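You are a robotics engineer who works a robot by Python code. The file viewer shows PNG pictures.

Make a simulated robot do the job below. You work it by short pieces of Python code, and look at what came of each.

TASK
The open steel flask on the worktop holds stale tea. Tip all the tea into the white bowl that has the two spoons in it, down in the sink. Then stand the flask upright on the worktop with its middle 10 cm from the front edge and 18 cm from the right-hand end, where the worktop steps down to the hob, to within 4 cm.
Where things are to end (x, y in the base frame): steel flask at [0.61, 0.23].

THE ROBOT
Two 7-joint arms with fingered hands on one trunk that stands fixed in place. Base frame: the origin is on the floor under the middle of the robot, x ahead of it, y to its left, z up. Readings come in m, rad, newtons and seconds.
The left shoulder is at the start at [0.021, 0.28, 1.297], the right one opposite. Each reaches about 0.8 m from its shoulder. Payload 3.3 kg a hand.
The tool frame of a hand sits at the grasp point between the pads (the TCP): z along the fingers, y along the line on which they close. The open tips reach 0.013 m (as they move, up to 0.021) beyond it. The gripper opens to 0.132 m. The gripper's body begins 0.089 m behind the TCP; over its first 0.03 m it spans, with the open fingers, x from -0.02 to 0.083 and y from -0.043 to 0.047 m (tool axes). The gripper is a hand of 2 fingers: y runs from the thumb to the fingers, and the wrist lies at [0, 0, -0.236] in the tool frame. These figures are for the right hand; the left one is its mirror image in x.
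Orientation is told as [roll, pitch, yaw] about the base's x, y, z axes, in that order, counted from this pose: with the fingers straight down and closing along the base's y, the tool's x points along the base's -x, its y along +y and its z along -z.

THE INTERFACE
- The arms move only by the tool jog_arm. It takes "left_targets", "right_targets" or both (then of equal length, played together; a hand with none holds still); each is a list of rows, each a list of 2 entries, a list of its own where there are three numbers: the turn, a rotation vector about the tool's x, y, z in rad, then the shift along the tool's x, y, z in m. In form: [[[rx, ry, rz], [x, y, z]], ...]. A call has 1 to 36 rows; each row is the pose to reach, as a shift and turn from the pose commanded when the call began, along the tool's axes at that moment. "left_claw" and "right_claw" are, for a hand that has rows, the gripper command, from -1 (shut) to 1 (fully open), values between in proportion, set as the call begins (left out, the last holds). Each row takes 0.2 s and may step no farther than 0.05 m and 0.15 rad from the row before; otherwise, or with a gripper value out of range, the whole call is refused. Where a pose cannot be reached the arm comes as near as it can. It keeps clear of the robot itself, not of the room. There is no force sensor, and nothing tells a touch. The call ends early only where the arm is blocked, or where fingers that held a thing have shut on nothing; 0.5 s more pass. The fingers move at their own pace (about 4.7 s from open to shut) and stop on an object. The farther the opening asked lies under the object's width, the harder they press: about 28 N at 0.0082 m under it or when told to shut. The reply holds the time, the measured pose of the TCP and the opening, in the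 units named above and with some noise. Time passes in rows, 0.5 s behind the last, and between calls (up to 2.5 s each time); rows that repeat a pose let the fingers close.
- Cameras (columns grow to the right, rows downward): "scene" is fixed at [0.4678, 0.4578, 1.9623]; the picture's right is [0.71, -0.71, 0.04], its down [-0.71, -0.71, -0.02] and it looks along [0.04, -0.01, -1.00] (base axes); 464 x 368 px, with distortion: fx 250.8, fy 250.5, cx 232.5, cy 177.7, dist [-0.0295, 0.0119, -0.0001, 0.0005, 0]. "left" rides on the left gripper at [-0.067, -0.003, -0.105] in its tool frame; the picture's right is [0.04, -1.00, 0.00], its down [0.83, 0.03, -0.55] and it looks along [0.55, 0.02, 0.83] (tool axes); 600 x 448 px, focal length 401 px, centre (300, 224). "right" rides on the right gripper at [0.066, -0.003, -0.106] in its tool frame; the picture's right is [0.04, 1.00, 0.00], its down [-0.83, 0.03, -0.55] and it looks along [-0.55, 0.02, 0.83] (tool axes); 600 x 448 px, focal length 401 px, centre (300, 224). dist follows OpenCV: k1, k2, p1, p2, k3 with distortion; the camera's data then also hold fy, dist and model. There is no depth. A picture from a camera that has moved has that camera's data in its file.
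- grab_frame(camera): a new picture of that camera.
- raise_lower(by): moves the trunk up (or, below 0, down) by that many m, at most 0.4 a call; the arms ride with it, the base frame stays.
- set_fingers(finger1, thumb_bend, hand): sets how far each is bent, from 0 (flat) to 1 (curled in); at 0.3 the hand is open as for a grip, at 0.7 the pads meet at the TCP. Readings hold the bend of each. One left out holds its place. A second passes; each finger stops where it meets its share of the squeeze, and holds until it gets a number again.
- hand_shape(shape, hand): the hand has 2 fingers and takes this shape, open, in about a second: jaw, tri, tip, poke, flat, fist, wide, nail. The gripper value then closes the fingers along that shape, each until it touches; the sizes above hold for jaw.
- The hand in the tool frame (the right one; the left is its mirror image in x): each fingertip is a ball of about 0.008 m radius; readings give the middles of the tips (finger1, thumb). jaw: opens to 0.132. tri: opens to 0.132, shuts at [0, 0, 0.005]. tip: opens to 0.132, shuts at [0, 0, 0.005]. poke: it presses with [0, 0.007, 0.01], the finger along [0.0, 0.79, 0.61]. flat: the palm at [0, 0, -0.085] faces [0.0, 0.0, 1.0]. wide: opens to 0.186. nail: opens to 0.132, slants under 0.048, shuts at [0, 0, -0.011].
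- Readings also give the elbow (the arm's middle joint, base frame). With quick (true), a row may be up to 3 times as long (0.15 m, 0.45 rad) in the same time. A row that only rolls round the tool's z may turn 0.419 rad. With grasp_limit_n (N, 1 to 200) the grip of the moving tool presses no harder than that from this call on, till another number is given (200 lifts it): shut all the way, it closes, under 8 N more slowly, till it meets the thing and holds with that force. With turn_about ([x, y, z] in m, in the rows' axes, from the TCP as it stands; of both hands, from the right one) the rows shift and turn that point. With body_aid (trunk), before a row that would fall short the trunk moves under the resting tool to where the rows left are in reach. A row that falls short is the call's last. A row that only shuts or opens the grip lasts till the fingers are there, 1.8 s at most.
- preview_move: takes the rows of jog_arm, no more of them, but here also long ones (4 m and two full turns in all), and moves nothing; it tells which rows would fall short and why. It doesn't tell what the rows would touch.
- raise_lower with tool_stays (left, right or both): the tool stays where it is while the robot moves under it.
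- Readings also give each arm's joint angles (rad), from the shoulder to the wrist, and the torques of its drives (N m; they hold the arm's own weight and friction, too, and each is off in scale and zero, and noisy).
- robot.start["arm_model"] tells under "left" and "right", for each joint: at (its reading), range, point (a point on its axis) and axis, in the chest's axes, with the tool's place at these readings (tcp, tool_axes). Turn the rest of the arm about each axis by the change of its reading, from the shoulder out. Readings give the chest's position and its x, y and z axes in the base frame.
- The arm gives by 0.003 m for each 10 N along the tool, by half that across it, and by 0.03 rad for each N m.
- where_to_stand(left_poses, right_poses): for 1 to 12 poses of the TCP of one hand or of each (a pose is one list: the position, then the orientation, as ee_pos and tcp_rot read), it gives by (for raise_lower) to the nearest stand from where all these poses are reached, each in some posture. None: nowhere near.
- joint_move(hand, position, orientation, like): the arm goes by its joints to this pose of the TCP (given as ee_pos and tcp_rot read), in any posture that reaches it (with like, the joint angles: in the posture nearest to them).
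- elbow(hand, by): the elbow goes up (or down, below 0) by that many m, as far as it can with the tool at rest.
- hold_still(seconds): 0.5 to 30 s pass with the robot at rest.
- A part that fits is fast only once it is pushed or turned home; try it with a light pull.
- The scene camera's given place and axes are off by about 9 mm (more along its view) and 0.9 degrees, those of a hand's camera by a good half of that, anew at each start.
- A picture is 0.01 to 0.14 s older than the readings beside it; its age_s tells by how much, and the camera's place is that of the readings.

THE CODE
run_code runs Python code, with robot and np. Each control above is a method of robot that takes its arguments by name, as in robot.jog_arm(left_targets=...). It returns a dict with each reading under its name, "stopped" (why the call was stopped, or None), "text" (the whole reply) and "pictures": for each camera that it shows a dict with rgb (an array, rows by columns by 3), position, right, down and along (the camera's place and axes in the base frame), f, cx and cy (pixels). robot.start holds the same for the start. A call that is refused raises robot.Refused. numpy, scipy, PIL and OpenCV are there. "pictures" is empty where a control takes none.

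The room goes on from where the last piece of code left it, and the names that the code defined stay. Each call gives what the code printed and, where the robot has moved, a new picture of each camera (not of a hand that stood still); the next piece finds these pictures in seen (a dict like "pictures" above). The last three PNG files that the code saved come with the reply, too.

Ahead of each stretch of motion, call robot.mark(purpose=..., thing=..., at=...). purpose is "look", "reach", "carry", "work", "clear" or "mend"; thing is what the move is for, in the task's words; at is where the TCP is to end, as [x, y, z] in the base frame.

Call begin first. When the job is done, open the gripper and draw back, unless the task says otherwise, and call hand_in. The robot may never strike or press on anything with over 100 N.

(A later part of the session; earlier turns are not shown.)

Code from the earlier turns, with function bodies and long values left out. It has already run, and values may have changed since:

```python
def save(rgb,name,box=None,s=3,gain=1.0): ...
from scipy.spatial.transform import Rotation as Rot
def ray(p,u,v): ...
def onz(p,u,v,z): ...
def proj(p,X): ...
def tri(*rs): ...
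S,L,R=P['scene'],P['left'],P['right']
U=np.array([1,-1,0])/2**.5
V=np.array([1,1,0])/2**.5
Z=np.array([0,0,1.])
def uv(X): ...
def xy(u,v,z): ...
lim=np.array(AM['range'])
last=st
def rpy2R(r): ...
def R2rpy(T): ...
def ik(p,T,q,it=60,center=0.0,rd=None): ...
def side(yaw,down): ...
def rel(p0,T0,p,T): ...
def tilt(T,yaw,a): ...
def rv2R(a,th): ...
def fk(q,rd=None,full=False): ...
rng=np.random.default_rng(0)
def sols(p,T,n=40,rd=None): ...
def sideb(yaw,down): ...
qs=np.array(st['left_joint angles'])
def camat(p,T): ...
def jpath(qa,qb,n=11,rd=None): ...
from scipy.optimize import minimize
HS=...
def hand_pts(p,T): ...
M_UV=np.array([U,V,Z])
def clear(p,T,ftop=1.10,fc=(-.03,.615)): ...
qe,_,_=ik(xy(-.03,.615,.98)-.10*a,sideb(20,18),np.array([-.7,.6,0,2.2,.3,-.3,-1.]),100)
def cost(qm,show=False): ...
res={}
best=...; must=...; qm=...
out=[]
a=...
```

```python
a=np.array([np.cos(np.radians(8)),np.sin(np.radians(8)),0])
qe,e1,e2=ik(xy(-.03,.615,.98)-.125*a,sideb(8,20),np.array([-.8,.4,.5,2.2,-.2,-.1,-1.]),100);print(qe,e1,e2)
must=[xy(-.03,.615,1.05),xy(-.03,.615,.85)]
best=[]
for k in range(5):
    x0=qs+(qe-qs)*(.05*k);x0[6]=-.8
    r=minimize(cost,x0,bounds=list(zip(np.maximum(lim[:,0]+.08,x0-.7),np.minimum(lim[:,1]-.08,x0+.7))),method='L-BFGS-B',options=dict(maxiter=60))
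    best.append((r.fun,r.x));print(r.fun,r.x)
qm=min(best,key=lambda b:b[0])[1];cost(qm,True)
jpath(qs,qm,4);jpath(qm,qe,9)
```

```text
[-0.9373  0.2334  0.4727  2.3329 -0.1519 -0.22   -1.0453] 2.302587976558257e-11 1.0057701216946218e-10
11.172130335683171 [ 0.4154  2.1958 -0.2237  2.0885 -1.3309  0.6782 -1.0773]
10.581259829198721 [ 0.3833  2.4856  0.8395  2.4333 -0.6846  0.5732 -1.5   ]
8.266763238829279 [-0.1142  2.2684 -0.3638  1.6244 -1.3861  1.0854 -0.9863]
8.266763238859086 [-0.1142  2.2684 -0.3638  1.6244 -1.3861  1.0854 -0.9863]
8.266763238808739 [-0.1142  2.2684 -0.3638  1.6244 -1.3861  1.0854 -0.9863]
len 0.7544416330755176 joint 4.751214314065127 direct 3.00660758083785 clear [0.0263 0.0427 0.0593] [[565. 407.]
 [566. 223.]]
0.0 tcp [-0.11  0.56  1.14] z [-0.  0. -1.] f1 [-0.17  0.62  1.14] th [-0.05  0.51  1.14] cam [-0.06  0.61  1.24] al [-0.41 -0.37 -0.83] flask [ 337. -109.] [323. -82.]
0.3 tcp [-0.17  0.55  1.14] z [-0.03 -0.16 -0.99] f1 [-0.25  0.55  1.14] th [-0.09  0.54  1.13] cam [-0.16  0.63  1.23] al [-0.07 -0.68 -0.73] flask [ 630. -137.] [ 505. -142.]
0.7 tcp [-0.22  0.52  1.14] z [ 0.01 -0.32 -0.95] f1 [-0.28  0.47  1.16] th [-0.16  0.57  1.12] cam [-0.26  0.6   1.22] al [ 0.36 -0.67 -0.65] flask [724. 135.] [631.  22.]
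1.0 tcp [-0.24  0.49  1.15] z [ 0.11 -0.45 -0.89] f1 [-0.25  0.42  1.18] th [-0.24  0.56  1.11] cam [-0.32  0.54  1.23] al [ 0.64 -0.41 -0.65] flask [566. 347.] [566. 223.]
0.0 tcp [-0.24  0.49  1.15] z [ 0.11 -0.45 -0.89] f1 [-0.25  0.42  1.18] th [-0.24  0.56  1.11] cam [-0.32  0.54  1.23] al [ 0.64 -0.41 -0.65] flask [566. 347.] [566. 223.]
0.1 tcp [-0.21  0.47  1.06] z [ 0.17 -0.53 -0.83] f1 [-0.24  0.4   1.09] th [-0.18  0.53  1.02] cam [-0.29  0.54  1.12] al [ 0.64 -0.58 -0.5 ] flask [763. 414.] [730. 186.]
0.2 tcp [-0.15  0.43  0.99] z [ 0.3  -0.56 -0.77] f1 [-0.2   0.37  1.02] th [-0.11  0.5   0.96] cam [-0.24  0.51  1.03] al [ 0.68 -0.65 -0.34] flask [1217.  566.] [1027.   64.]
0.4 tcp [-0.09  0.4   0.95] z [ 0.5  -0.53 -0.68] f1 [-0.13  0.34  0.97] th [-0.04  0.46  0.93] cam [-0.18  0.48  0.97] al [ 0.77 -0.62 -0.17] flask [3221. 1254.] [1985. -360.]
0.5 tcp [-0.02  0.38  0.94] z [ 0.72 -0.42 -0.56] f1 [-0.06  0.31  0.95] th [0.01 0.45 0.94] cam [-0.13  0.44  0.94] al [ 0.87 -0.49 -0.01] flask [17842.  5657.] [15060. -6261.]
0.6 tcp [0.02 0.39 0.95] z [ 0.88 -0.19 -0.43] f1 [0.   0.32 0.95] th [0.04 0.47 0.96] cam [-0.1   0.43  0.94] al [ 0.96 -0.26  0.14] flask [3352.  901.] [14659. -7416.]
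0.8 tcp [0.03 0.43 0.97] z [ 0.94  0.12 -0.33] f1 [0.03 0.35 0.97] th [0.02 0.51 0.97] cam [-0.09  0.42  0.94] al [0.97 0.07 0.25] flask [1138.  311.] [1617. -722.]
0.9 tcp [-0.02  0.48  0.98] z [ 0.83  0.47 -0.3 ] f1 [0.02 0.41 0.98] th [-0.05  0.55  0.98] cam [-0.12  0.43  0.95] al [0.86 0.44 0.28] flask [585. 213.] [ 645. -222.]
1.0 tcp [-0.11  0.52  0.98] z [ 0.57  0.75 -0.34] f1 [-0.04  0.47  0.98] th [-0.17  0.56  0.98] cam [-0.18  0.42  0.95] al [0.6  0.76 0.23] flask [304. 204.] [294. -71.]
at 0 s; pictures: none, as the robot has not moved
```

```python
def cost2(qm,show=False,ftop=1.04):
    path=[qs+(qm-qs)*s for s in np.linspace(0,1,5)]+[qm+(qe-qm)*s for s in np.linspace(0,1,13)[1:]]
    PT=[fk(q) for q in path]
    ln=sum(np.linalg.norm(PT[i+1][0]-PT[i][0]) for i in range(len(PT)-1))
    jl=np.linalg.norm(qm-qs)+np.linalg.norm(qe-qm)
    cl=np.array([clear(*x,ftop=(1.1 if i<5 else ftop)) for i,x in enumerate(PT)])
    c=4*ln+jl+3000*(np.maximum(.04-cl[1:-1],0)**2).sum()
    cam=camat(*fk(qm));px=[]
    for X in must:
        d=X-cam['position'];al=d@cam['along']
        ax_,ay_=np.arctan2(d@cam['right'],al),np.arctan2(d@cam['down'],al)
        c+=200*(max(abs(ax_)-.55,0)**2+max(abs(ay_)-.42,0)**2);px.append(proj(cam,X))
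    if show: print('len',ln,'joint',jl,'direct',np.linalg.norm(qe-qs),'clear',cl.min(0),np.round(px))
    return c
must=[xy(-.03,.615,1.02),xy(-.03,.615,.85)]
best=[]
for k in range(8):
    x0=np.clip(qs+(qe-qs)*(.04*k)+rng.normal(0,.15,7),lim[:,0]+.1,lim[:,1]-.1)
    r=minimize(cost2,x0,bounds=list(zip(np.maximum(lim[:,0]+.08,x0-.9),np.minimum(lim[:,1]-.08,x0+.9))),method='L-BFGS-B',options=dict(maxiter=80))
    best.append((r.fun,r.x));print(r.fun,r.x)
qm=min(best,key=lambda b:b[0])[1];cost2(qm,True)
jpath(qs,qm,4);jpath(qm,qe,9)
```

```text
6.108830123342285 [-0.1959  2.0353  0.8098  2.4333 -1.0126  0.4041 -2.3668]
9.092680746906435 [ 0.1139  2.2201 -0.6567  1.4203 -1.3861  1.2544 -1.5869]
6.1088301222209305 [-0.1959  2.0353  0.8098  2.4333 -1.0126  0.4041 -2.3668]
6.10883012221667 [-0.1959  2.0353  0.8098  2.4333 -1.0126  0.4041 -2.3668]
6.108830123073616 [-0.1959  2.0353  0.8097  2.4333 -1.0126  0.4041 -2.3668]
6.108830122424474 [-0.1959  2.0353  0.8098  2.4333 -1.0126  0.4041 -2.3668]
6.1088301221706205 [-0.1959  2.0353  0.8098  2.4333 -1.0126  0.4041 -2.3668]
6.108830297888997 [-0.1957  2.0352  0.8095  2.4333 -1.0125  0.404  -2.3667]
len 0.5831189014626295 joint 3.6078535155051963 direct 3.00660758083785 clear [0.0344 0.0597 0.075 ] [[ 54. 273.]
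 [141. 251.]]
0.0 tcp [-0.11  0.56  1.14] z [-0.  0. -1.] f1 [-0.17  0.62  1.14] th [-0.05  0.51  1.14] cam [-0.06  0.61  1.24] al [-0.41 -0.37 -0.83] flask [ 337. -109.] [323. -82.]
0.3 tcp [-0.04  0.52  1.15] z [ 0.16  0.01 -0.99] f1 [-0.09  0.59  1.14] th [-0.    0.45  1.15] cam [-0.    0.55  1.26] al [-0.34 -0.27 -0.9 ] flask [145.  18.] [191.  25.]
0.7 tcp [0.01 0.47 1.17] z [ 0.34  0.03 -0.94] f1 [-0.02  0.55  1.17] th [0.03 0.4  1.18] cam [0.03 0.49 1.29] al [-0.21 -0.14 -0.97] flask [ 70. 154.] [138. 144.]
1.0 tcp [0.04 0.43 1.21] z [ 0.52  0.06 -0.85] f1 [0.03 0.51 1.21] th [0.05 0.35 1.21] cam [0.04 0.43 1.33] al [-0.03  0.   -1.  ] flask [ 69. 270.] [141. 251.]
0.0 tcp [0.04 0.43 1.21] z [ 0.52  0.06 -0.85] f1 [0.03 0.51 1.21] th [0.05 0.35 1.21] cam [0.04 0.43 1.33] al [-0.03  0.   -1.  ] flask [ 69. 270.] [141. 251.]
0.1 tcp [0.06 0.42 1.2 ] z [ 0.68 -0.07 -0.73] f1 [0.04 0.49 1.17] th [0.08 0.35 1.22] cam [0.04 0.46 1.31] al [ 0.18 -0.29 -0.94] flask [-150.  294.] [-34. 281.]
0.2 tcp [0.08 0.43 1.19] z [ 0.81 -0.13 -0.57] f1 [0.05 0.48 1.13] th [0.11 0.38 1.24] cam [0.02 0.49 1.28] al [ 0.41 -0.51 -0.75] flask [-612.  231.] [-344.  251.]
0.4 tcp [0.08 0.44 1.18] z [ 0.91 -0.09 -0.41] f1 [0.05 0.47 1.11] th [0.11 0.42 1.25] cam [-0.    0.52  1.24] al [ 0.64 -0.6  -0.48] flask [-2529.  -429.] [-1123.    -1.]
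0.5 tcp [0.07 0.47 1.16] z [ 0.96  0.03 -0.26] f1 [0.05 0.46 1.08] th [0.09 0.48 1.24] cam [-0.03  0.53  1.18] al [ 0.83 -0.53 -0.17] flask [6662. 4527.] [-7621. -3494.]
0.6 tcp [0.05 0.5  1.13] z [ 0.96  0.21 -0.18] f1 [0.04 0.45 1.06] th [0.05 0.54 1.2 ] cam [-0.07  0.53  1.12] al [ 0.95 -0.3   0.1 ] flask [-27670. -61018.] [6103. 6457.]
0.8 tcp [0.01 0.52 1.09] z [ 0.89  0.42 -0.16] f1 [0.03 0.46 1.04] th [-0.01  0.58  1.14] cam [-0.11  0.51  1.06] al [0.96 0.04 0.27] flask [ 423. -552.] [ -992. -3615.]
0.9 tcp [-0.04  0.53  1.04] z [ 0.76  0.61 -0.22] f1 [0.   0.46 1.01] th [-0.09  0.59  1.06] cam [-0.15  0.47  1.  ] al [0.85 0.43 0.32] flask [422.  30.] [ 287. -528.]
1.0 tcp [-0.11  0.52  0.98] z [ 0.57  0.75 -0.34] f1 [-0.04  0.47  0.98] th [-0.17  0.56  0.98] cam [-0.18  0.42  0.95] al [0.6  0.76 0.23] flask [304. 204.] [294. -71.]
at 0 s; pictures: none, as the robot has not moved
```

```python
for s in (.45,.6,.75,.9,1):
    for ft in (1.0,1.05,1.1):
        print(s,ft,end=' ');cost2(qs+(qm-qs)*s,True,ft)
```

```text
0.45 1.0 len 0.4289794356791863 joint 3.2400678471580457 direct 3.00660758083785 clear [0.0334 0.0597 0.075 ] [[ 94.  67.]
 [164.  67.]]
0.45 1.05 len 0.4289794356791863 joint 3.2400678471580457 direct 3.00660758083785 clear [-0.008   0.0597  0.075 ] [[ 94.  67.]
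 [164.  67.]]
0.45 1.1 len 0.4289794356791863 joint 3.2400678471580457 direct 3.00660758083785 clear [-0.0087  0.0597  0.075 ] [[ 94.  67.]
 [164.  67.]]
0.6 1.0 len 0.4637494504618238 joint 3.3305968031171194 direct 3.00660758083785 clear [0.0353 0.0597 0.075 ] [[ 63. 130.]
 [143. 120.]]
0.6 1.05 len 0.4637494504618238 joint 3.3305968031171194 direct 3.00660758083785 clear [-0.0004  0.0597  0.075 ] [[ 63. 130.]
 [143. 120.]]
0.6 1.1 len 0.4637494504618238 joint 3.3305968031171194 direct 3.00660758083785 clear [-0.0105  0.0597  0.075 ] [[ 63. 130.]
 [143. 120.]]
0.75 1.0 len 0.5049887702701346 joint 3.428225035621232 direct 3.00660758083785 clear [0.033  0.0597 0.075 ] [[ 49. 188.]
 [135. 172.]]
0.75 1.05 len 0.5049887702701346 joint 3.428225035621232 direct 3.00660758083785 clear [0.0089 0.0597 0.075 ] [[ 49. 188.]
 [135. 172.]]
0.75 1.1 len 0.5049887702701346 joint 3.428225035621232 direct 3.00660758083785 clear [-0.0117  0.0597  0.075 ] [[ 49. 188.]
 [135. 172.]]
0.9 1.0 len 0.5508765114388715 joint 3.5333771914716463 direct 3.00660758083785 clear [0.0358 0.0597 0.075 ] [[ 49. 241.]
 [136. 221.]]
0.9 1.05 len 0.5508765114388715 joint 3.5333771914716463 direct 3.00660758083785 clear [0.0182 0.0597 0.075 ] [[ 49. 241.]
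 [136. 221.]]
0.9 1.1 len 0.5508765114388715 joint 3.5333771914716463 direct 3.00660758083785 clear [-0.012   0.0597  0.075 ] [[ 49. 241.]
 [136. 221.]]
1 1.0 len 0.5831189014626295 joint 3.6078535155051963 direct 3.00660758083785 clear [0.0398 0.0597 0.075 ] [[ 54. 273.]
 [141. 251.]]
1 1.05 len 0.5831189014626295 joint 3.6078535155051963 direct 3.00660758083785 clear [0.0244 0.0597 0.075 ] [[ 54. 273.]
 [141. 251.]]
1 1.1 len 0.5831189014626295 joint 3.6078535155051963 direct 3.00660758083785 clear [-0.012   0.0597  0.075 ] [[ 54. 273.]
 [141. 251.]]
at 0 s; pictures: none, as the robot has not moved
```

```python
q1=qs+(qm-qs)*.75
p1,T1=fk(q1)
def show(r):
    global last
    last=r
    print('t',r['time_s'],'stopped',r['stopped'],'pos',r['left_ee_pos'],'uv',uv(np.array(r['left_ee_pos'])),'rot',r['left_tcp_rot'],'w',r['left_width'])
    print(' q',r['left_joint angles'],'tq',r['left_joint torques'],'elbow',r['left_elbow'],'chest',r['chest position'],'tips',r['left_fingertips'])
robot.mark(purpose='reach',thing='steel flask',at=[0.414,0.456,0.94])
r=robot.joint_move(hand='left',position=p1.tolist(),orientation=R2rpy(T1).tolist(),like=q1.tolist())
show(r);print(q1);print(r['text'])
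```

```text
t 2.1 stopped None pos [0.337, 0.3129, 1.1827] uv [0.017  0.4595 1.1827] rot [-0.083, -0.385, -0.465] w 0.1319
 q [-0.185, 2.142, 0.611, 2.3, -1.0, 0.476, -2.382] tq [5.6, 7.0, 4.27, -3.01, 0.59, -0.23, 0.08] elbow [0.0787, 0.5146, 1.4583] chest [0.0053, 0.0033, 1.2966] tips [[0.0001, 0.074, 0.0049], [0.0002, -0.0752, 0.0058]]
[-0.2179  2.1202  0.6378  2.2902 -1.0234  0.4646 -2.3998]
time_s: 2.1
left_ee_pos: [0.337, 0.3129, 1.1827]
left_tcp_rot: [-0.083, -0.385, -0.465]
left_width: 0.1319
left_shape: jaw
left_bend: [0.3, 0.3]
left_fingertips: [[0.0001, 0.074, 0.0049], [0.0002, -0.0752, 0.0058]]
left_joint angles: [-0.185, 2.142, 0.611, 2.3, -1.0, 0.476, -2.382]
left_joint torques: [5.6, 7.0, 4.27, -3.01, 0.59, -0.23, 0.08]
left_elbow: [0.0787, 0.5146, 1.4583]
right_ee_pos: [0.2821, 0.0287, 1.1666]
right_tcp_rot: [-0.002, 0.001, 0.001]
right_width: 0.132
right_shape: jaw
right_bend: [0.3, 0.3]
right_fingertips: [[-0.0003, 0.0733, 0.0052], [0.0002, -0.0742, 0.005]]
right_joint angles: [2.218, -0.244, -1.56, 1.489, -1.463, 0.628, 1.77]
right_joint torques: [10.34, 5.01, 5.03, -2.82, 0.02, 0.16, -0.04]
right_elbow: [0.2391, -0.1849, 1.4622]
trunk travel left (down, up): [-0.578, 0.183]
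chest position: [0.0053, 0.0033, 1.2966]
chest axes: [[1.0, 0.0, -0.0097], [0.0, 1.0, -0.0021], [0.0097, 0.0021, 1.0]]
at 2 s; pictures: scene, left
```

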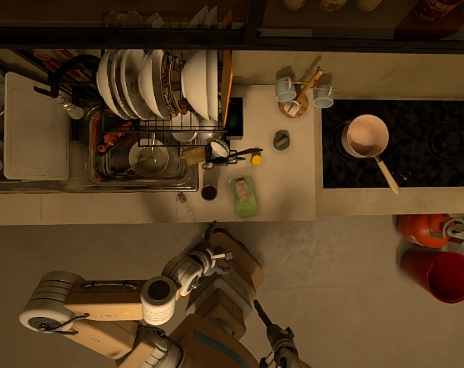

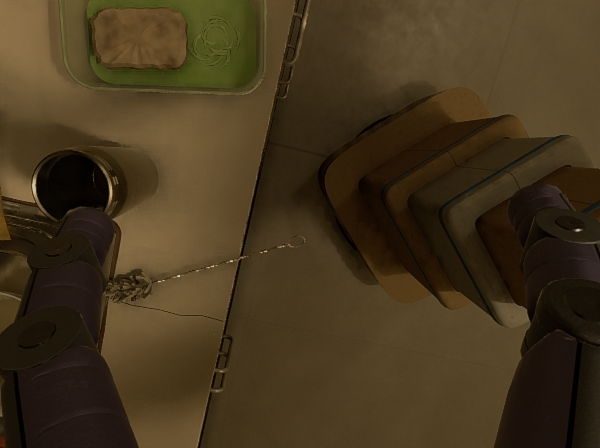

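```python
def avg(cam,n=6):
    fr=[robot.grab_frame(camera=cam)['pictures'][cam] for i in range(n)]
    d=dict(fr[-1]);d['rgb']=np.mean([f['rgb'].astype(float) for f in fr],0).round().astype(np.uint8)
    for k in ('position','right','down','along'): d[k]=np.mean([f[k] for f in fr],0)
    return d
L1=avg('left');S1=avg('scene')
print({a:b for a,b in L1.items() if a!='rgb'})
save(L1['rgb'],'a.png',(0,110,200,260),6,2.2)
save(L1['rgb'],'b.png',(0,0,330,340),3.5,1.8)
save(S1['rgb'],'c.png',(120,120,280,280),7,1.6)
print('ring',tri(ray(L,442.5,120.5),ray(L1,297,241)))
print('crack',tri(ray(L,313,158.5),ray(L1,223,321)))
print('brush',tri(ray(L,271,79.5),ray(L1,153,283)))
```

```text
{'position': array([0.3593, 0.3084, 1.3052]), 'right': array([-0.5098, -0.858 ,  0.0627]), 'down': array([-0.8373,  0.5116,  0.1931]), 'along': array([-0.1977,  0.046 , -0.9792]), 'f': 400.6, 'cx': 300.0, 'cy': 224.0, 'age_s': 0.035}
ring (array([0.2541, 0.3424, 0.8607]), [np.float64(0.00024939402242928554), np.float64(0.00024939402242928223)])
crack (array([0.2142, 0.4692, 0.8513]), [np.float64(0.00029983136578005004), np.float64(0.00029983136578012426)])
brush (array([0.2991, 0.5061, 0.8634]), [np.float64(0.000611413606434385), np.float64(0.0006114136064343373)])
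at 2 s; pictures: a.png, b.png, c.png
```

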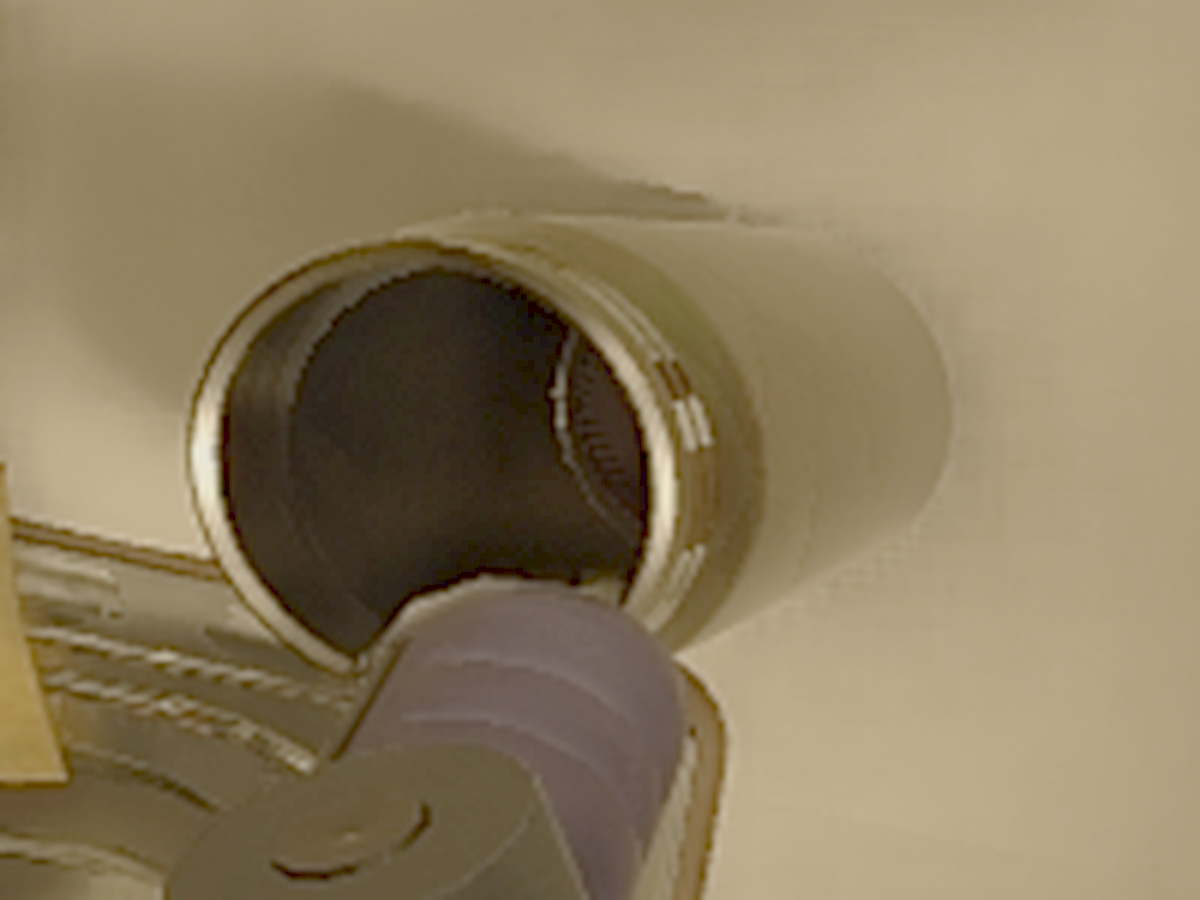

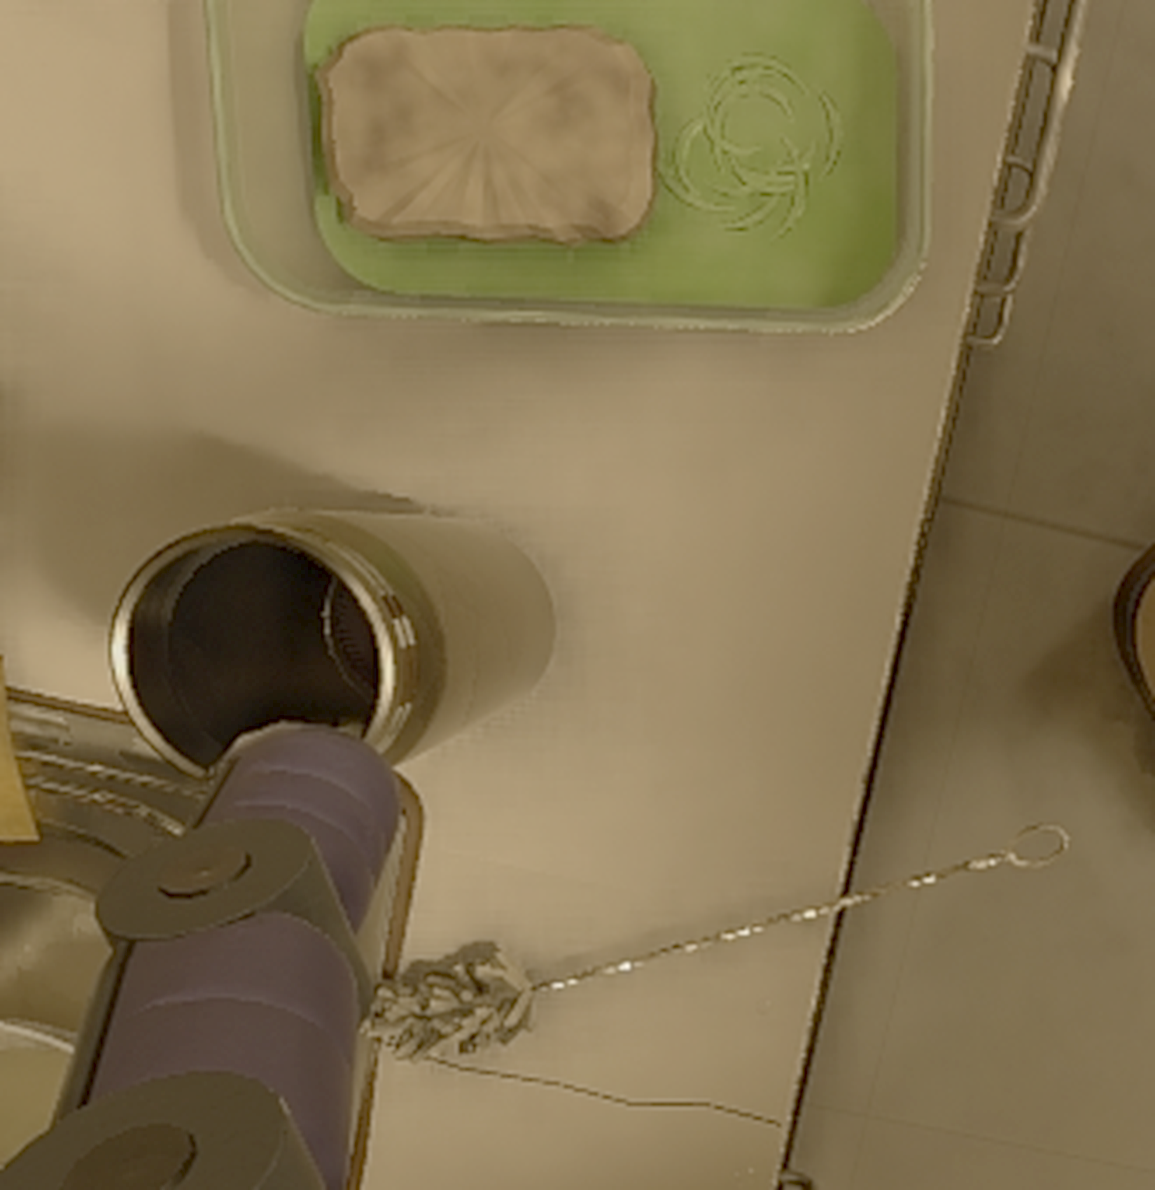

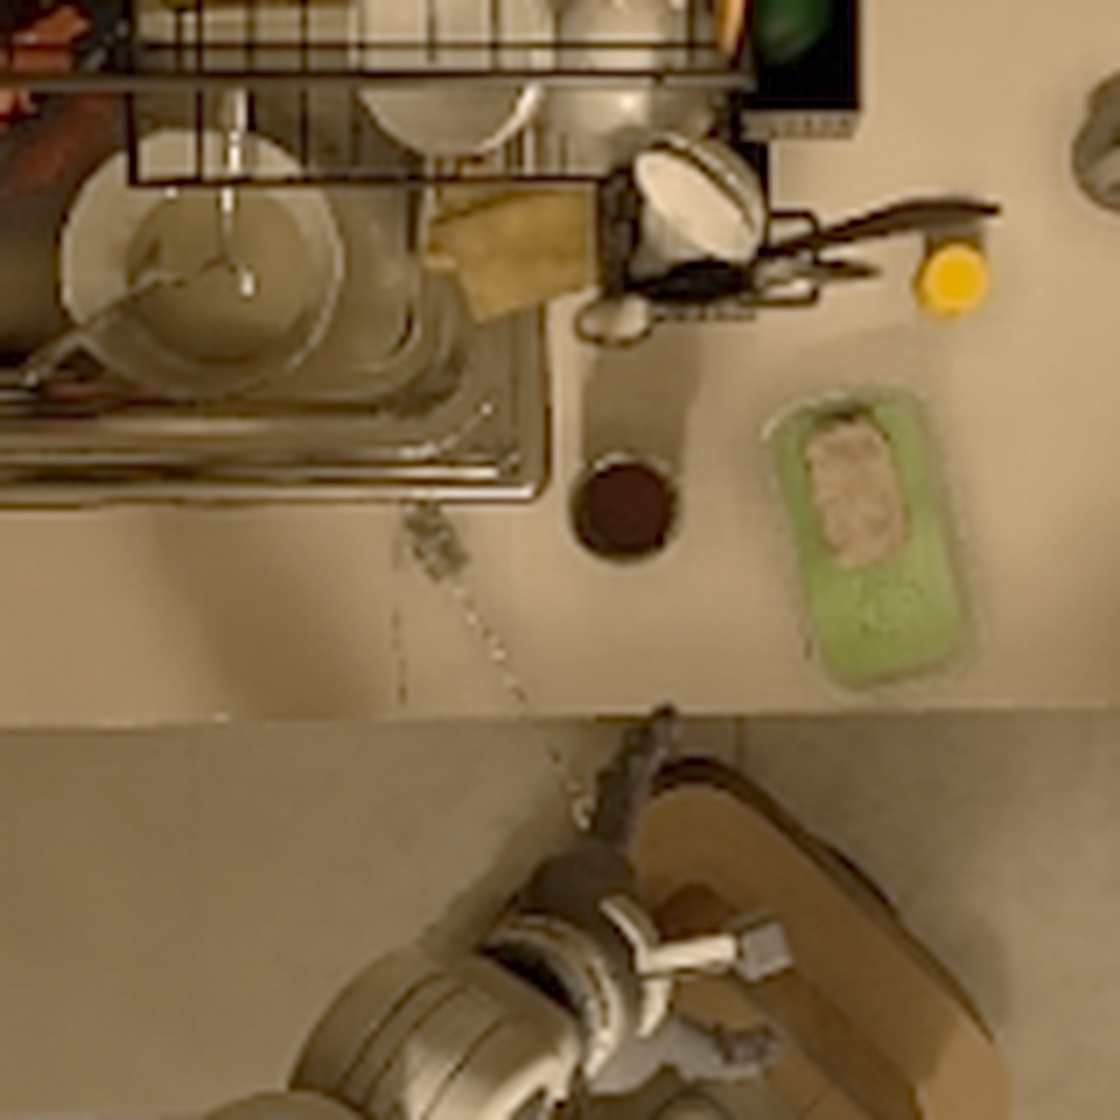

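```python
from scipy.optimize import least_squares
def zz(ptsz,box,s): return np.array([[box[0]+x/s-.5,box[1]+y/s-.5] for x,y in ptsz])
rim=zz([(186,450),(198,385),(240,315),(320,258),(420,238),(500,255),(580,308),(650,390),(680,480),(668,560),(205,550),(250,617),(320,668)],(0,110),6)
base=zz([(850,252),(900,290),(938,350),(952,410),(940,475),(910,520)],(0,110),6)
sho=zz([(560,222),(640,258),(720,340),(760,430),(765,500),(740,580),(700,632)],(0,110),6)
tea=zz([(575,335),(560,380),(560,430),(580,490),(630,545)],(0,110),6)
def rad(p,px,z,c): return np.array([np.linalg.norm(onz(p,a,b,z)[:2]-c) for a,b in px])
# scene camera correction from known points
pL1=np.array(last['left_ee_pos']);TL1=rpy2R(last['left_tcp_rot'])
known=[([.282,.0288+.073,1.1616],(255.1,301)),([.3249,.4789+.074,1.132],(166.2,194.3)),([0.2541,0.3424,0.8607],zz([(588,812)],(120,120),7)[0]),([0.2142,0.4692,0.8513],zz([(403,719)],(120,120),7)[0]),([0.2991,0.5061,0.8634],zz([(452,575)],(120,120),7)[0]),(pL1+TL1@[0,.074,.005],zz([(665,720)],(120,120),7)[0]),(L1['position'],zz([(762,950)],(120,120),7)[0]),(L['position'],zz([(352,768)],(160,120),10)[0]),(onz(R,286,311,.85),(315.3,220))]
def adj(p,x):
    d=dict(p);Rm=Rot.from_rotvec(x[:3]).as_matrix()
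    for k in ('right','down','along'): d[k]=Rm@S[k]
    d['position']=S['position']+x[3:];return d
f=lambda x:np.r_[np.concatenate([proj(adj(S,x),X)-px for X,px in known]),x[:3]/.015,x[3:]/.012]
rs=least_squares(f,np.zeros(6));SX=rs.x;print(SX,np.round(rs.fun,1))
SC=adj(S,SX)
def ff(x):
    c=x[:2]
    return np.r_[rad(L1,rim,x[2],c)-x[3],rad(L1,base,.852,c)-x[4],rad(L1,sho,x[5],c)-x[4],.2*(onz(SC,208.7,192.3,x[2])[:2]-c)]*1000
rf=least_squares(ff,[.414,.456,1,.028,.032,.98]);print(rf.x,np.round(rf.fun,1),uv(np.r_[rf.x[:2],0]))
for z in (.86,.88,.9,.92,.94): print('tea',z,rad(L1,tea,z,rf.x[:2]))
bl=zz([(165,0),(195,60),(215,140),(205,200),(170,250),(100,275),(30,275)],(0,0),2)
bs=zz([(388,580),(420,470),(500,402),(590,385),(700,410),(770,490),(790,580),(760,680),(690,745),(590,770),(420,680)],(90,100),10)
rb=least_squares(lambda x:np.r_[rad(L,bl,x[2],x[:2])-x[3],rad(SC,bs,x[2],x[:2])-x[3]]*1000,[.32,.78,.76,.09]);print('bowl',rb.x,uv(rb.x[:3]),np.round(rb.fun,1))
print('corner',uv(onz(SC,315.3,220,.85)),'edge',uv(onz(SC,260,221,.85)),uv(onz(SC,80,223.5,.85)),'side',uv(onz(SC,313.5,120,.85)),'L1 edge',uv(onz(L1,294,0,.85)),uv(onz(L1,197,447,.85)))
print('box corner',uv(tri(ray(L1,258,88),ray(SC,236,216.5))[0]),uv(tri(ray(L1,72,80),ray(SC,229.3,180.5))[0]))
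```

```text
[-0.0134  0.0041 -0.0067  0.015  -0.0013  0.0015] [ 0.8  0.6  0.5 -0.7 -0.4 -0.  -0.7 -0.8 -0.5  0.4  0.5  0.2  0.  -2.1
 -0.6  1.8  0.4  0.9 -0.9  0.3 -0.4  1.2 -0.1  0.1]
[0.4124 0.4659 0.9738 0.0315 0.0336 0.9461] [ 0.1 -0.1 -0.4 -0.3  0.2  0.1 -0.6 -0.   0.6  0.1  0.5  0.3 -0.4 -0.6
 -0.   0.2  0.4 -0.1 -0.9  0.9  0.3 -0.5 -0.3  0.   0.2  0.4  0.2 -1.6] [-0.0378  0.6211  0.    ]
tea 0.86 [0.0317 0.0326 0.0331 0.0337 0.0332]
tea 0.88 [0.0248 0.0243 0.0242 0.0249 0.0259]
tea 0.9 [0.0192 0.0167 0.0154 0.0164 0.0199]
tea 0.92 [0.0166 0.0111 0.0068 0.0088 0.0165]
tea 0.94 [0.0182 0.0112 0.0041 0.0068 0.0173]
bowl [0.3244 0.7648 0.8139 0.0904] [-0.3114  0.7702  0.8139] [ 4.2  1.5  0.6 -1.  -1.2 -1.4  4.5  0.9  0.7 -0.8 -2.9  0.3 -0.2 -0.3
 -0.5 -1.6 -2.5 -0.4]
corner [0.4417 0.481  0.85  ] edge [0.19   0.4802 0.85  ] [-0.5999  0.4778  0.85  ] side [0.4377 0.9347 0.85  ] L1 edge [0.1855 0.4872 0.85  ] [-0.357   0.4789  0.85  ]
box corner [0.0851 0.5032 0.8671] [0.0494 0.6622 0.9135]
at 2 s; pictures: none, as the robot has not moved
```

```python
print('yellow',tri(ray(L1,11,239.5),ray(SC,188.3,165.5)),uv(tri(ray(L1,11,239.5),ray(SC,188.3,165.5))[0]))
FC=np.array([.412,.4655,0]);ZW=.85;ZG=.92;DOWN=25
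def hd(yaw): return np.array([np.cos(np.radians(yaw)),np.sin(np.radians(yaw)),0])
qn=np.array(last['left_joint angles'])
out=[]
for yaw in (5,12,20,28):
  for back,dz in ((.085,0),(.10,0)):
        T=sideb(yaw,DOWN);p=FC+(ZG+dz)*Z-back*T[:,2]
        for seed in ([-.5,-.1,1,2.2,-1,-.3,-1],[-.8,.1,.5,2.2,-.3,-.4,-1.2],[-.8,.3,.1,2.2,.2,-.4,-1.2],[-.7,.7,-.3,2.2,.7,-.4,-1.]):
            q,e1,e2=ik(p,T,np.array(seed,float),50)
            if e1>1e-3 or e2>.01: continue
            mg=np.minimum(q-lim[:,0],lim[:,1]-q).min()
            PT=[fk(qn+(q-qn)*s) for s in np.linspace(0,1,31)]
            cl=np.array([clear(*x,ftop=.978,fc=(-.038,.621)) for x in PT]).min(0)
            ln=sum(np.linalg.norm(PT[i+1][0]-PT[i][0]) for i in range(len(PT)-1))
            print(yaw,back,np.round(q,2),'mg %.2f'%mg,np.round(cl,3),'len %.2f jl %.2f'%(ln,np.linalg.norm(q-qn)),'elbow',np.round(fk(q,None,True)[2][3],2),'wrist',np.round(fk(q,None,True)[2][5],2))
```

```text
yellow (array([0.4229, 0.6053, 0.8619]), [np.float64(0.003912489301902991), np.float64(0.0039124893019031335)]) [-0.129   0.7271  0.8619]
5 0.085 [-0.4  -0.01  0.95  2.17 -0.98 -0.4  -1.06] mg 0.34 [0.04  0.028 0.062] len 0.40 jl 2.71 elbow [-0.08  0.3   1.02] wrist [0.12 0.44 1.06]
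5 0.085 [-0.7   0.31  0.57  2.19 -0.42 -0.34 -0.94] mg 0.32 [0.027 0.049 0.062] len 0.36 jl 2.59 elbow [-0.14  0.39  1.08] wrist [0.12 0.44 1.06]
5 0.085 [-0.86  0.62  0.32  2.19  0.01 -0.33 -0.85] mg 0.29 [0.016 0.057 0.062] len 0.37 jl 2.62 elbow [-0.14  0.46  1.13] wrist [0.12 0.44 1.06]
5 0.085 [-0.96  1.1  -0.07  2.18  0.62 -0.35 -0.71] mg 0.19 [0.007 0.062 0.062] len 0.40 jl 2.87 elbow [-0.07  0.54  1.2 ] wrist [0.12 0.44 1.06]
5 0.1 [-0.44 -0.02  0.98  2.21 -1.   -0.37 -1.02] mg 0.30 [0.052 0.04  0.068] len 0.38 jl 2.73 elbow [-0.09  0.3   1.03] wrist [0.11 0.44 1.06]
5 0.1 [-0.76  0.3   0.6   2.23 -0.42 -0.32 -0.92] mg 0.28 [0.033 0.061 0.068] len 0.35 jl 2.61 elbow [-0.15  0.38  1.08] wrist [0.11 0.44 1.06]
5 0.1 [-0.93  0.62  0.35  2.24  0.02 -0.31 -0.85] mg 0.22 [0.023 0.069 0.068] len 0.37 jl 2.64 elbow [-0.15  0.46  1.14] wrist [0.11 0.44 1.06]
5 0.1 [-1.06  1.11 -0.03  2.23  0.67 -0.34 -0.73] mg 0.09 [0.014 0.074 0.068] len 0.40 jl 2.90 elbow [-0.08  0.54  1.21] wrist [0.11 0.44 1.06]
12 0.085 [-0.36 -0.19  0.93  2.24 -0.87 -0.52 -1.18] mg 0.22 [0.037 0.03  0.062] len 0.42 jl 2.83 elbow [-0.07  0.25  1.02] wrist [0.13 0.41 1.06]
12 0.085 [-0.65  0.16  0.5   2.26 -0.31 -0.48 -1.08] mg 0.26 [0.029 0.051 0.062] len 0.38 jl 2.69 elbow [-0.13  0.34  1.06] wrist [0.13 0.41 1.06]
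12 0.085 [-0.78  0.48  0.23  2.26  0.11 -0.48 -1.01] mg 0.26 [0.021 0.058 0.062] len 0.38 jl 2.70 elbow [-0.14  0.42  1.1 ] wrist [0.13 0.41 1.06]
12 0.085 [-0.8   0.92 -0.16  2.25  0.66 -0.5  -0.91] mg 0.26 [0.015 0.061 0.062] len 0.41 jl 2.89 elbow [-0.09  0.51  1.15] wrist [0.13 0.41 1.06]
12 0.1 [-0.4  -0.19  0.95  2.29 -0.9  -0.5  -1.14] mg 0.21 [0.049 0.042 0.068] len 0.40 jl 2.85 elbow [-0.08  0.25  1.02] wrist [0.11 0.4  1.06]
12 0.1 [-0.7   0.15  0.52  2.3  -0.31 -0.47 -1.06] mg 0.21 [0.036 0.063 0.068] len 0.36 jl 2.71 elbow [-0.15  0.34  1.06] wrist [0.11 0.4  1.06]
12 0.1 [-0.84  0.47  0.25  2.3   0.12 -0.47 -1.01] mg 0.21 [0.028 0.071 0.068] len 0.38 jl 2.72 elbow [-0.15  0.42  1.11] wrist [0.11 0.4  1.06]
12 0.1 [-0.87  0.92 -0.15  2.3   0.7  -0.49 -0.94] mg 0.22 [0.023 0.074 0.068] len 0.41 jl 2.91 elbow [-0.1   0.51  1.16] wrist [0.11 0.4  1.06]
20 0.085 [-0.31 -0.4   0.87  2.29 -0.66 -0.61 -1.43] mg 0.00 [0.031 0.029 0.062] len 0.47 jl 2.96 elbow [-0.05  0.19  1.03] wrist [0.14 0.37 1.06]
20 0.085 [-0.57 -0.05  0.42  2.3  -0.13 -0.59 -1.34] mg 0.22 [0.036 0.049 0.062] len 0.41 jl 2.83 elbow [-0.12  0.28  1.04] wrist [0.14 0.37 1.06]
20 0.085 [-0.66  0.27  0.13  2.3   0.28 -0.6  -1.28] mg 0.22 [0.03  0.054 0.062] len 0.42 jl 2.82 elbow [-0.13  0.36  1.06] wrist [0.14 0.37 1.06]
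20 0.085 [-0.64  0.67 -0.25  2.29  0.78 -0.62 -1.21] mg 0.22 [0.027 0.054 0.062] len 0.44 jl 2.97 elbow [-0.1   0.46  1.1 ] wrist [0.14 0.37 1.06]
20 0.1 [-0.37 -0.4   0.85  2.34 -0.66 -0.6  -1.38] mg 0.00 [0.045 0.044 0.068] len 0.44 jl 2.97 elbow [-0.06  0.19  1.03] wrist [0.13 0.36 1.06]
20 0.1 [-0.62 -0.07  0.43  2.35 -0.14 -0.59 -1.34] mg 0.17 [0.042 0.062 0.068] len 0.40 jl 2.85 elbow [-0.13  0.27  1.05] wrist [0.13 0.36 1.06]
20 0.1 [-0.71  0.25  0.13  2.35  0.29 -0.59 -1.3 ] mg 0.17 [0.037 0.067 0.068] len 0.41 jl 2.84 elbow [-0.14  0.36  1.07] wrist [0.13 0.36 1.06]
20 0.1 [-0.69  0.66 -0.25  2.34  0.81 -0.6  -1.26] mg 0.17 [0.035 0.068 0.068] len 0.44 jl 2.99 elbow [-0.11  0.45  1.1 ] wrist [0.13 0.36 1.06]
28 0.085 [-0.42 -0.4   0.47  2.3  -0.05 -0.61 -1.7 ] mg 0.00 [0.038 0.041 0.062] len 0.49 jl 3.02 elbow [-0.07  0.18  1.04] wrist [0.15 0.33 1.06]
28 0.085 [-0.47 -0.3   0.36  2.3   0.08 -0.61 -1.68] mg 0.10 [0.042 0.044 0.062] len 0.48 jl 2.99 elbow [-0.08  0.2   1.04] wrist [0.15 0.33 1.06]
28 0.085 [-0.54  0.02  0.05  2.3   0.48 -0.62 -1.62] mg 0.21 [0.041 0.047 0.062] len 0.48 jl 2.99 elbow [-0.11  0.29  1.03] wrist [0.15 0.33 1.06]
28 0.085 [-0.5   0.39 -0.3   2.29  0.95 -0.65 -1.56] mg 0.22 [0.039 0.045 0.062] len 0.51 jl 3.12 elbow [-0.09  0.38  1.05] wrist [0.15 0.33 1.06]
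28 0.1 [-0.49 -0.4   0.43  2.35 -0.02 -0.61 -1.7 ] mg 0.00 [0.052 0.056 0.068] len 0.46 jl 3.03 elbow [-0.08  0.18  1.05] wrist [0.14 0.32 1.06]
28 0.1 [-0.52 -0.34  0.35  2.35  0.07 -0.61 -1.69] mg 0.07 [0.051 0.058 0.068] len 0.46 jl 3.02 elbow [-0.09  0.19  1.04] wrist [0.14 0.32 1.06]
28 0.1 [-0.58 -0.01  0.04  2.35  0.49 -0.61 -1.66] mg 0.16 [0.047 0.061 0.068] len 0.47 jl 3.01 elbow [-0.12  0.28  1.04] wrist [0.14 0.32 1.06]
28 0.1 [-0.54  0.36 -0.31  2.35  0.98 -0.63 -1.62] mg 0.17 [0.048 0.059 0.068] len 0.51 jl 3.14 elbow [-0.1   0.38  1.05] wrist [0.14 0.32 1.06]
at 2 s; pictures: none, as the robot has not moved
```

```python
YG=15
TG=sideb(YG,DOWN);ppre=FC+ZG*Z-.10*TG[:,2]
q2,e1,e2=ik(ppre,TG,np.array([-.55,-.03,.6,2.3,-.4,-.5,-1.2]));print(q2,e1,e2)
print(np.array([clear(*fk(qn+(q2-qn)*s),ftop=.978,fc=(-.038,.621)) for s in np.linspace(0,1,41)]).min(0))
jpath(qn,q2,9)
AX=TG.T@Z  # flask axis in the tool
def pourT(yaw,down,roll): return sideb(yaw,down)@Rot.from_rotvec([0,0,-np.radians(roll)]).as_matrix()
from scipy.spatial.transform import Slerp
def sim(W,q,n=8):
    p0,T0=fk(q)
    for p,T in W:
        sl=Slerp([0,1],Rot.from_matrix([T0,T]));em=0
        for s in np.linspace(0,1,n+1)[1:]:
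            q,e1,e2=ik(p0+(p-p0)*s,sl(s).as_matrix(),q,15,0.01);em=max(em,e1+e2*.3)
        p0,T0=p,T;Ps=fk(q,None,True)[2]
        print(np.round(uv(p),3),'axis',np.round(uv(T@AX),2),'tilt %.0f'%np.degrees(np.arccos(np.clip((T@AX)[2],-1,1))),np.round(q,2),'err %.4f'%em,'elb',np.round(uv(Ps[3]),2),'wr',np.round(uv(Ps[5]),2))
    return q
G=FC+ZG*Z
sim([(G,TG),(G+.04*Z,TG),(xy(-.24,.73,.95),sideb(30,25)),(xy(-.25,.76,.93),pourT(30,20,60)),(xy(-.25,.77,.93),pourT(30,14,100)),(xy(-.27,.77,.935),pourT(30,12,135)),(xy(-.24,.73,.96),sideb(30,25)),(xy(-.03,.6,1.0),sideb(20,25)),(xy(.2,.59,1.0),sideb(15,25)),(np.array([.61,.23,.92]),sideb(15,25))],q2)
```

```text
[-0.6076 -0.0397  0.6004  2.3218 -0.4221 -0.529  -1.1703] 1.2007706287818285e-12 5.553544437497294e-12
[0.0424 0.059  0.0679]
0.0 tcp [0.02 0.46 1.19] z [ 0.38  0.04 -0.92] f1 [-0.01  0.53  1.18] th [0.04 0.38 1.19] cam [0.04 0.47 1.31] al [-0.17 -0.1  -0.98] flask [ 64. 183.] [134. 170.]
0.1 tcp [0.05 0.46 1.18] z [ 0.61 -0.03 -0.79] f1 [0.01 0.53 1.15] th [0.08 0.39 1.21] cam [0.03 0.5  1.29] al [ 0.12 -0.31 -0.94] flask [-79. 226.] [ 11. 223.]
0.2 tcp [0.07 0.47 1.17] z [ 0.79 -0.04 -0.62] f1 [0.03 0.52 1.12] th [0.1  0.43 1.23] cam [0.01 0.53 1.27] al [ 0.42 -0.46 -0.78] flask [-325.  212.] [-193.  231.]
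0.4 tcp [0.07 0.5  1.17] z [ 0.9   0.04 -0.43] f1 [0.04 0.52 1.1 ] th [0.11 0.47 1.24] cam [-0.01  0.55  1.24] al [ 0.7  -0.49 -0.53] flask [-778.   45.] [-570.  136.]
0.5 tcp [0.06 0.53 1.16] z [ 0.94  0.19 -0.27] f1 [0.04 0.52 1.08] th [0.08 0.53 1.23] cam [-0.05  0.57  1.19] al [ 0.9  -0.38 -0.23] flask [-1387.  -537.] [-1394.  -319.]
0.6 tcp [0.04 0.55 1.13] z [ 0.9   0.39 -0.18] f1 [0.04 0.52 1.06] th [0.04 0.59 1.2 ] cam [-0.08  0.57  1.13] al [ 0.99 -0.14  0.05] flask [-667. -810.] [-2562. -1791.]
0.8 tcp [0.   0.57 1.09] z [ 0.79  0.58 -0.18] f1 [0.03 0.52 1.03] th [-0.02  0.62  1.14] cam [-0.11  0.54  1.06] al [0.95 0.2  0.23] flask [ 183. -245.] [ -814. -1461.]
0.9 tcp [-0.04  0.57  1.03] z [ 0.64  0.72 -0.27] f1 [0.01 0.51 1.  ] th [-0.09  0.62  1.06] cam [-0.14  0.5   1.  ] al [0.79 0.56 0.27] flask [336.  91.] [ 138. -444.]
1.0 tcp [-0.08  0.54  0.96] z [ 0.45  0.78 -0.42] f1 [-0.01  0.5   0.96] th [-0.15  0.58  0.96] cam [-0.15  0.44  0.95] al [0.52 0.84 0.15] flask [287. 264.] [275. -35.]
[-0.038  0.62   0.92 ] axis [-0. -0.  1.] tilt 0 [-0.3   0.06  0.5   1.97 -0.31 -0.53 -1.32] err 0.0000 elb [-0.25  0.19  1.01] wr [-0.14  0.44  1.02]
[-0.038  0.62   0.96 ] axis [-0. -0.  1.] tilt 0 [-0.32  0.12  0.5   2.1  -0.35 -0.66 -1.19] err 0.0000 elb [-0.27  0.2   1.02] wr [-0.14  0.44  1.06]
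[-0.24  0.73  0.95] axis [-0. -0.  1.] tilt 0 [-0.35  0.43  0.84  1.68 -0.47 -0.4  -0.94] err 0.0000 elb [-0.33  0.26  1.05] wr [-0.3   0.52  1.05]
[-0.25  0.76  0.93] axis [-0.82 -0.03  0.57] tilt 55 [-0.08  0.32  1.05  1.41 -0.61 -0.28 -0.27] err 0.0000 elb [-0.27  0.29  1.03] wr [-0.31  0.55  1.01]
[-0.25  0.77  0.93] axis [-0.98 -0.2  -0.05] tilt 93 [ 0.06  0.27  1.23  1.27 -0.72 -0.19  0.18] err 0.0000 elb [-0.24  0.3   1.03] wr [-0.31  0.55  0.99]
[-0.27   0.77   0.935] axis [-0.76 -0.36 -0.54] tilt 123 [ 0.12  0.29  1.4   1.18 -0.86 -0.21  0.68] err 0.0000 elb [-0.24  0.32  1.03] wr [-0.33  0.55  0.98]
[-0.24  0.73  0.96] axis [-0. -0.  1.] tilt 0 [-0.4   0.47  0.82  1.72 -0.45 -0.41 -0.87] err 0.0000 elb [-0.35  0.26  1.06] wr [-0.3   0.52  1.06]
[-0.03  0.6   1.  ] axis [-0. -0.  1.] tilt 0 [-0.31  0.04  0.39  2.29 -0.12 -0.87 -1.35] err 0.0000 elb [-0.24  0.18  1.01] wr [-0.12  0.41  1.1 ]
[0.2  0.59 1.  ] axis [-0. -0.  1.] tilt 0 [ 0.2  -0.31 -0.08  1.79  0.63 -0.69 -2.12] err 0.0000 elb [-0.06  0.21  1.03] wr [0.09 0.4  1.1 ]
[0.269 0.594 0.92 ] axis [-0. -0.  1.] tilt 0 [ 0.36 -0.26 -0.15  1.22  0.57 -0.38 -1.77] err 0.0000 elb [-0.04  0.24  1.04] wr [0.16 0.41 1.02]
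at 2 s; pictures: none, as the robot has not moved
```

```python
robot.mark(purpose='reach',thing='steel flask',at=G.tolist())
r=robot.joint_move(hand='left',position=ppre.tolist(),orientation=R2rpy(TG).tolist(),like=q2.tolist())
show(r)
L2=avg('left');S2=adj(avg('scene'),SX)
print({a:b for a,b in L2.items() if a!='rgb'})
save(L2['rgb'][::-1,::-1].copy(),'a.png',None,2.2,1.7)
```

```text
t 6.5 stopped None pos [0.3236, 0.4417, 0.9625] uv [-0.0835  0.5411  0.9625] rot [0.0, 1.135, -2.883] w 0.1319
 q [-0.623, -0.026, 0.59, 2.332, -0.407, -0.527, -1.162] tq [-1.66, 2.17, 1.18, 5.63, 0.49, 0.61, 0.04] elbow [-0.1328, 0.2881, 1.0483] chest [0.0033, 0.0017, 1.2953] tips [[0.0001, 0.074, 0.0049], [0.0002, -0.0752, 0.0058]]
{'position': array([0.2038, 0.413 , 0.9458]), 'right': array([-0.2373,  0.9707,  0.0369]), 'down': array([-0.1375, -0.0711,  0.9879]), 'along': array([0.9617, 0.2293, 0.1504]), 'f': 400.6, 'cx': 300.0, 'cy': 224.0, 'age_s': 0.027}
at 6 s; pictures: scene, left, a.png
```

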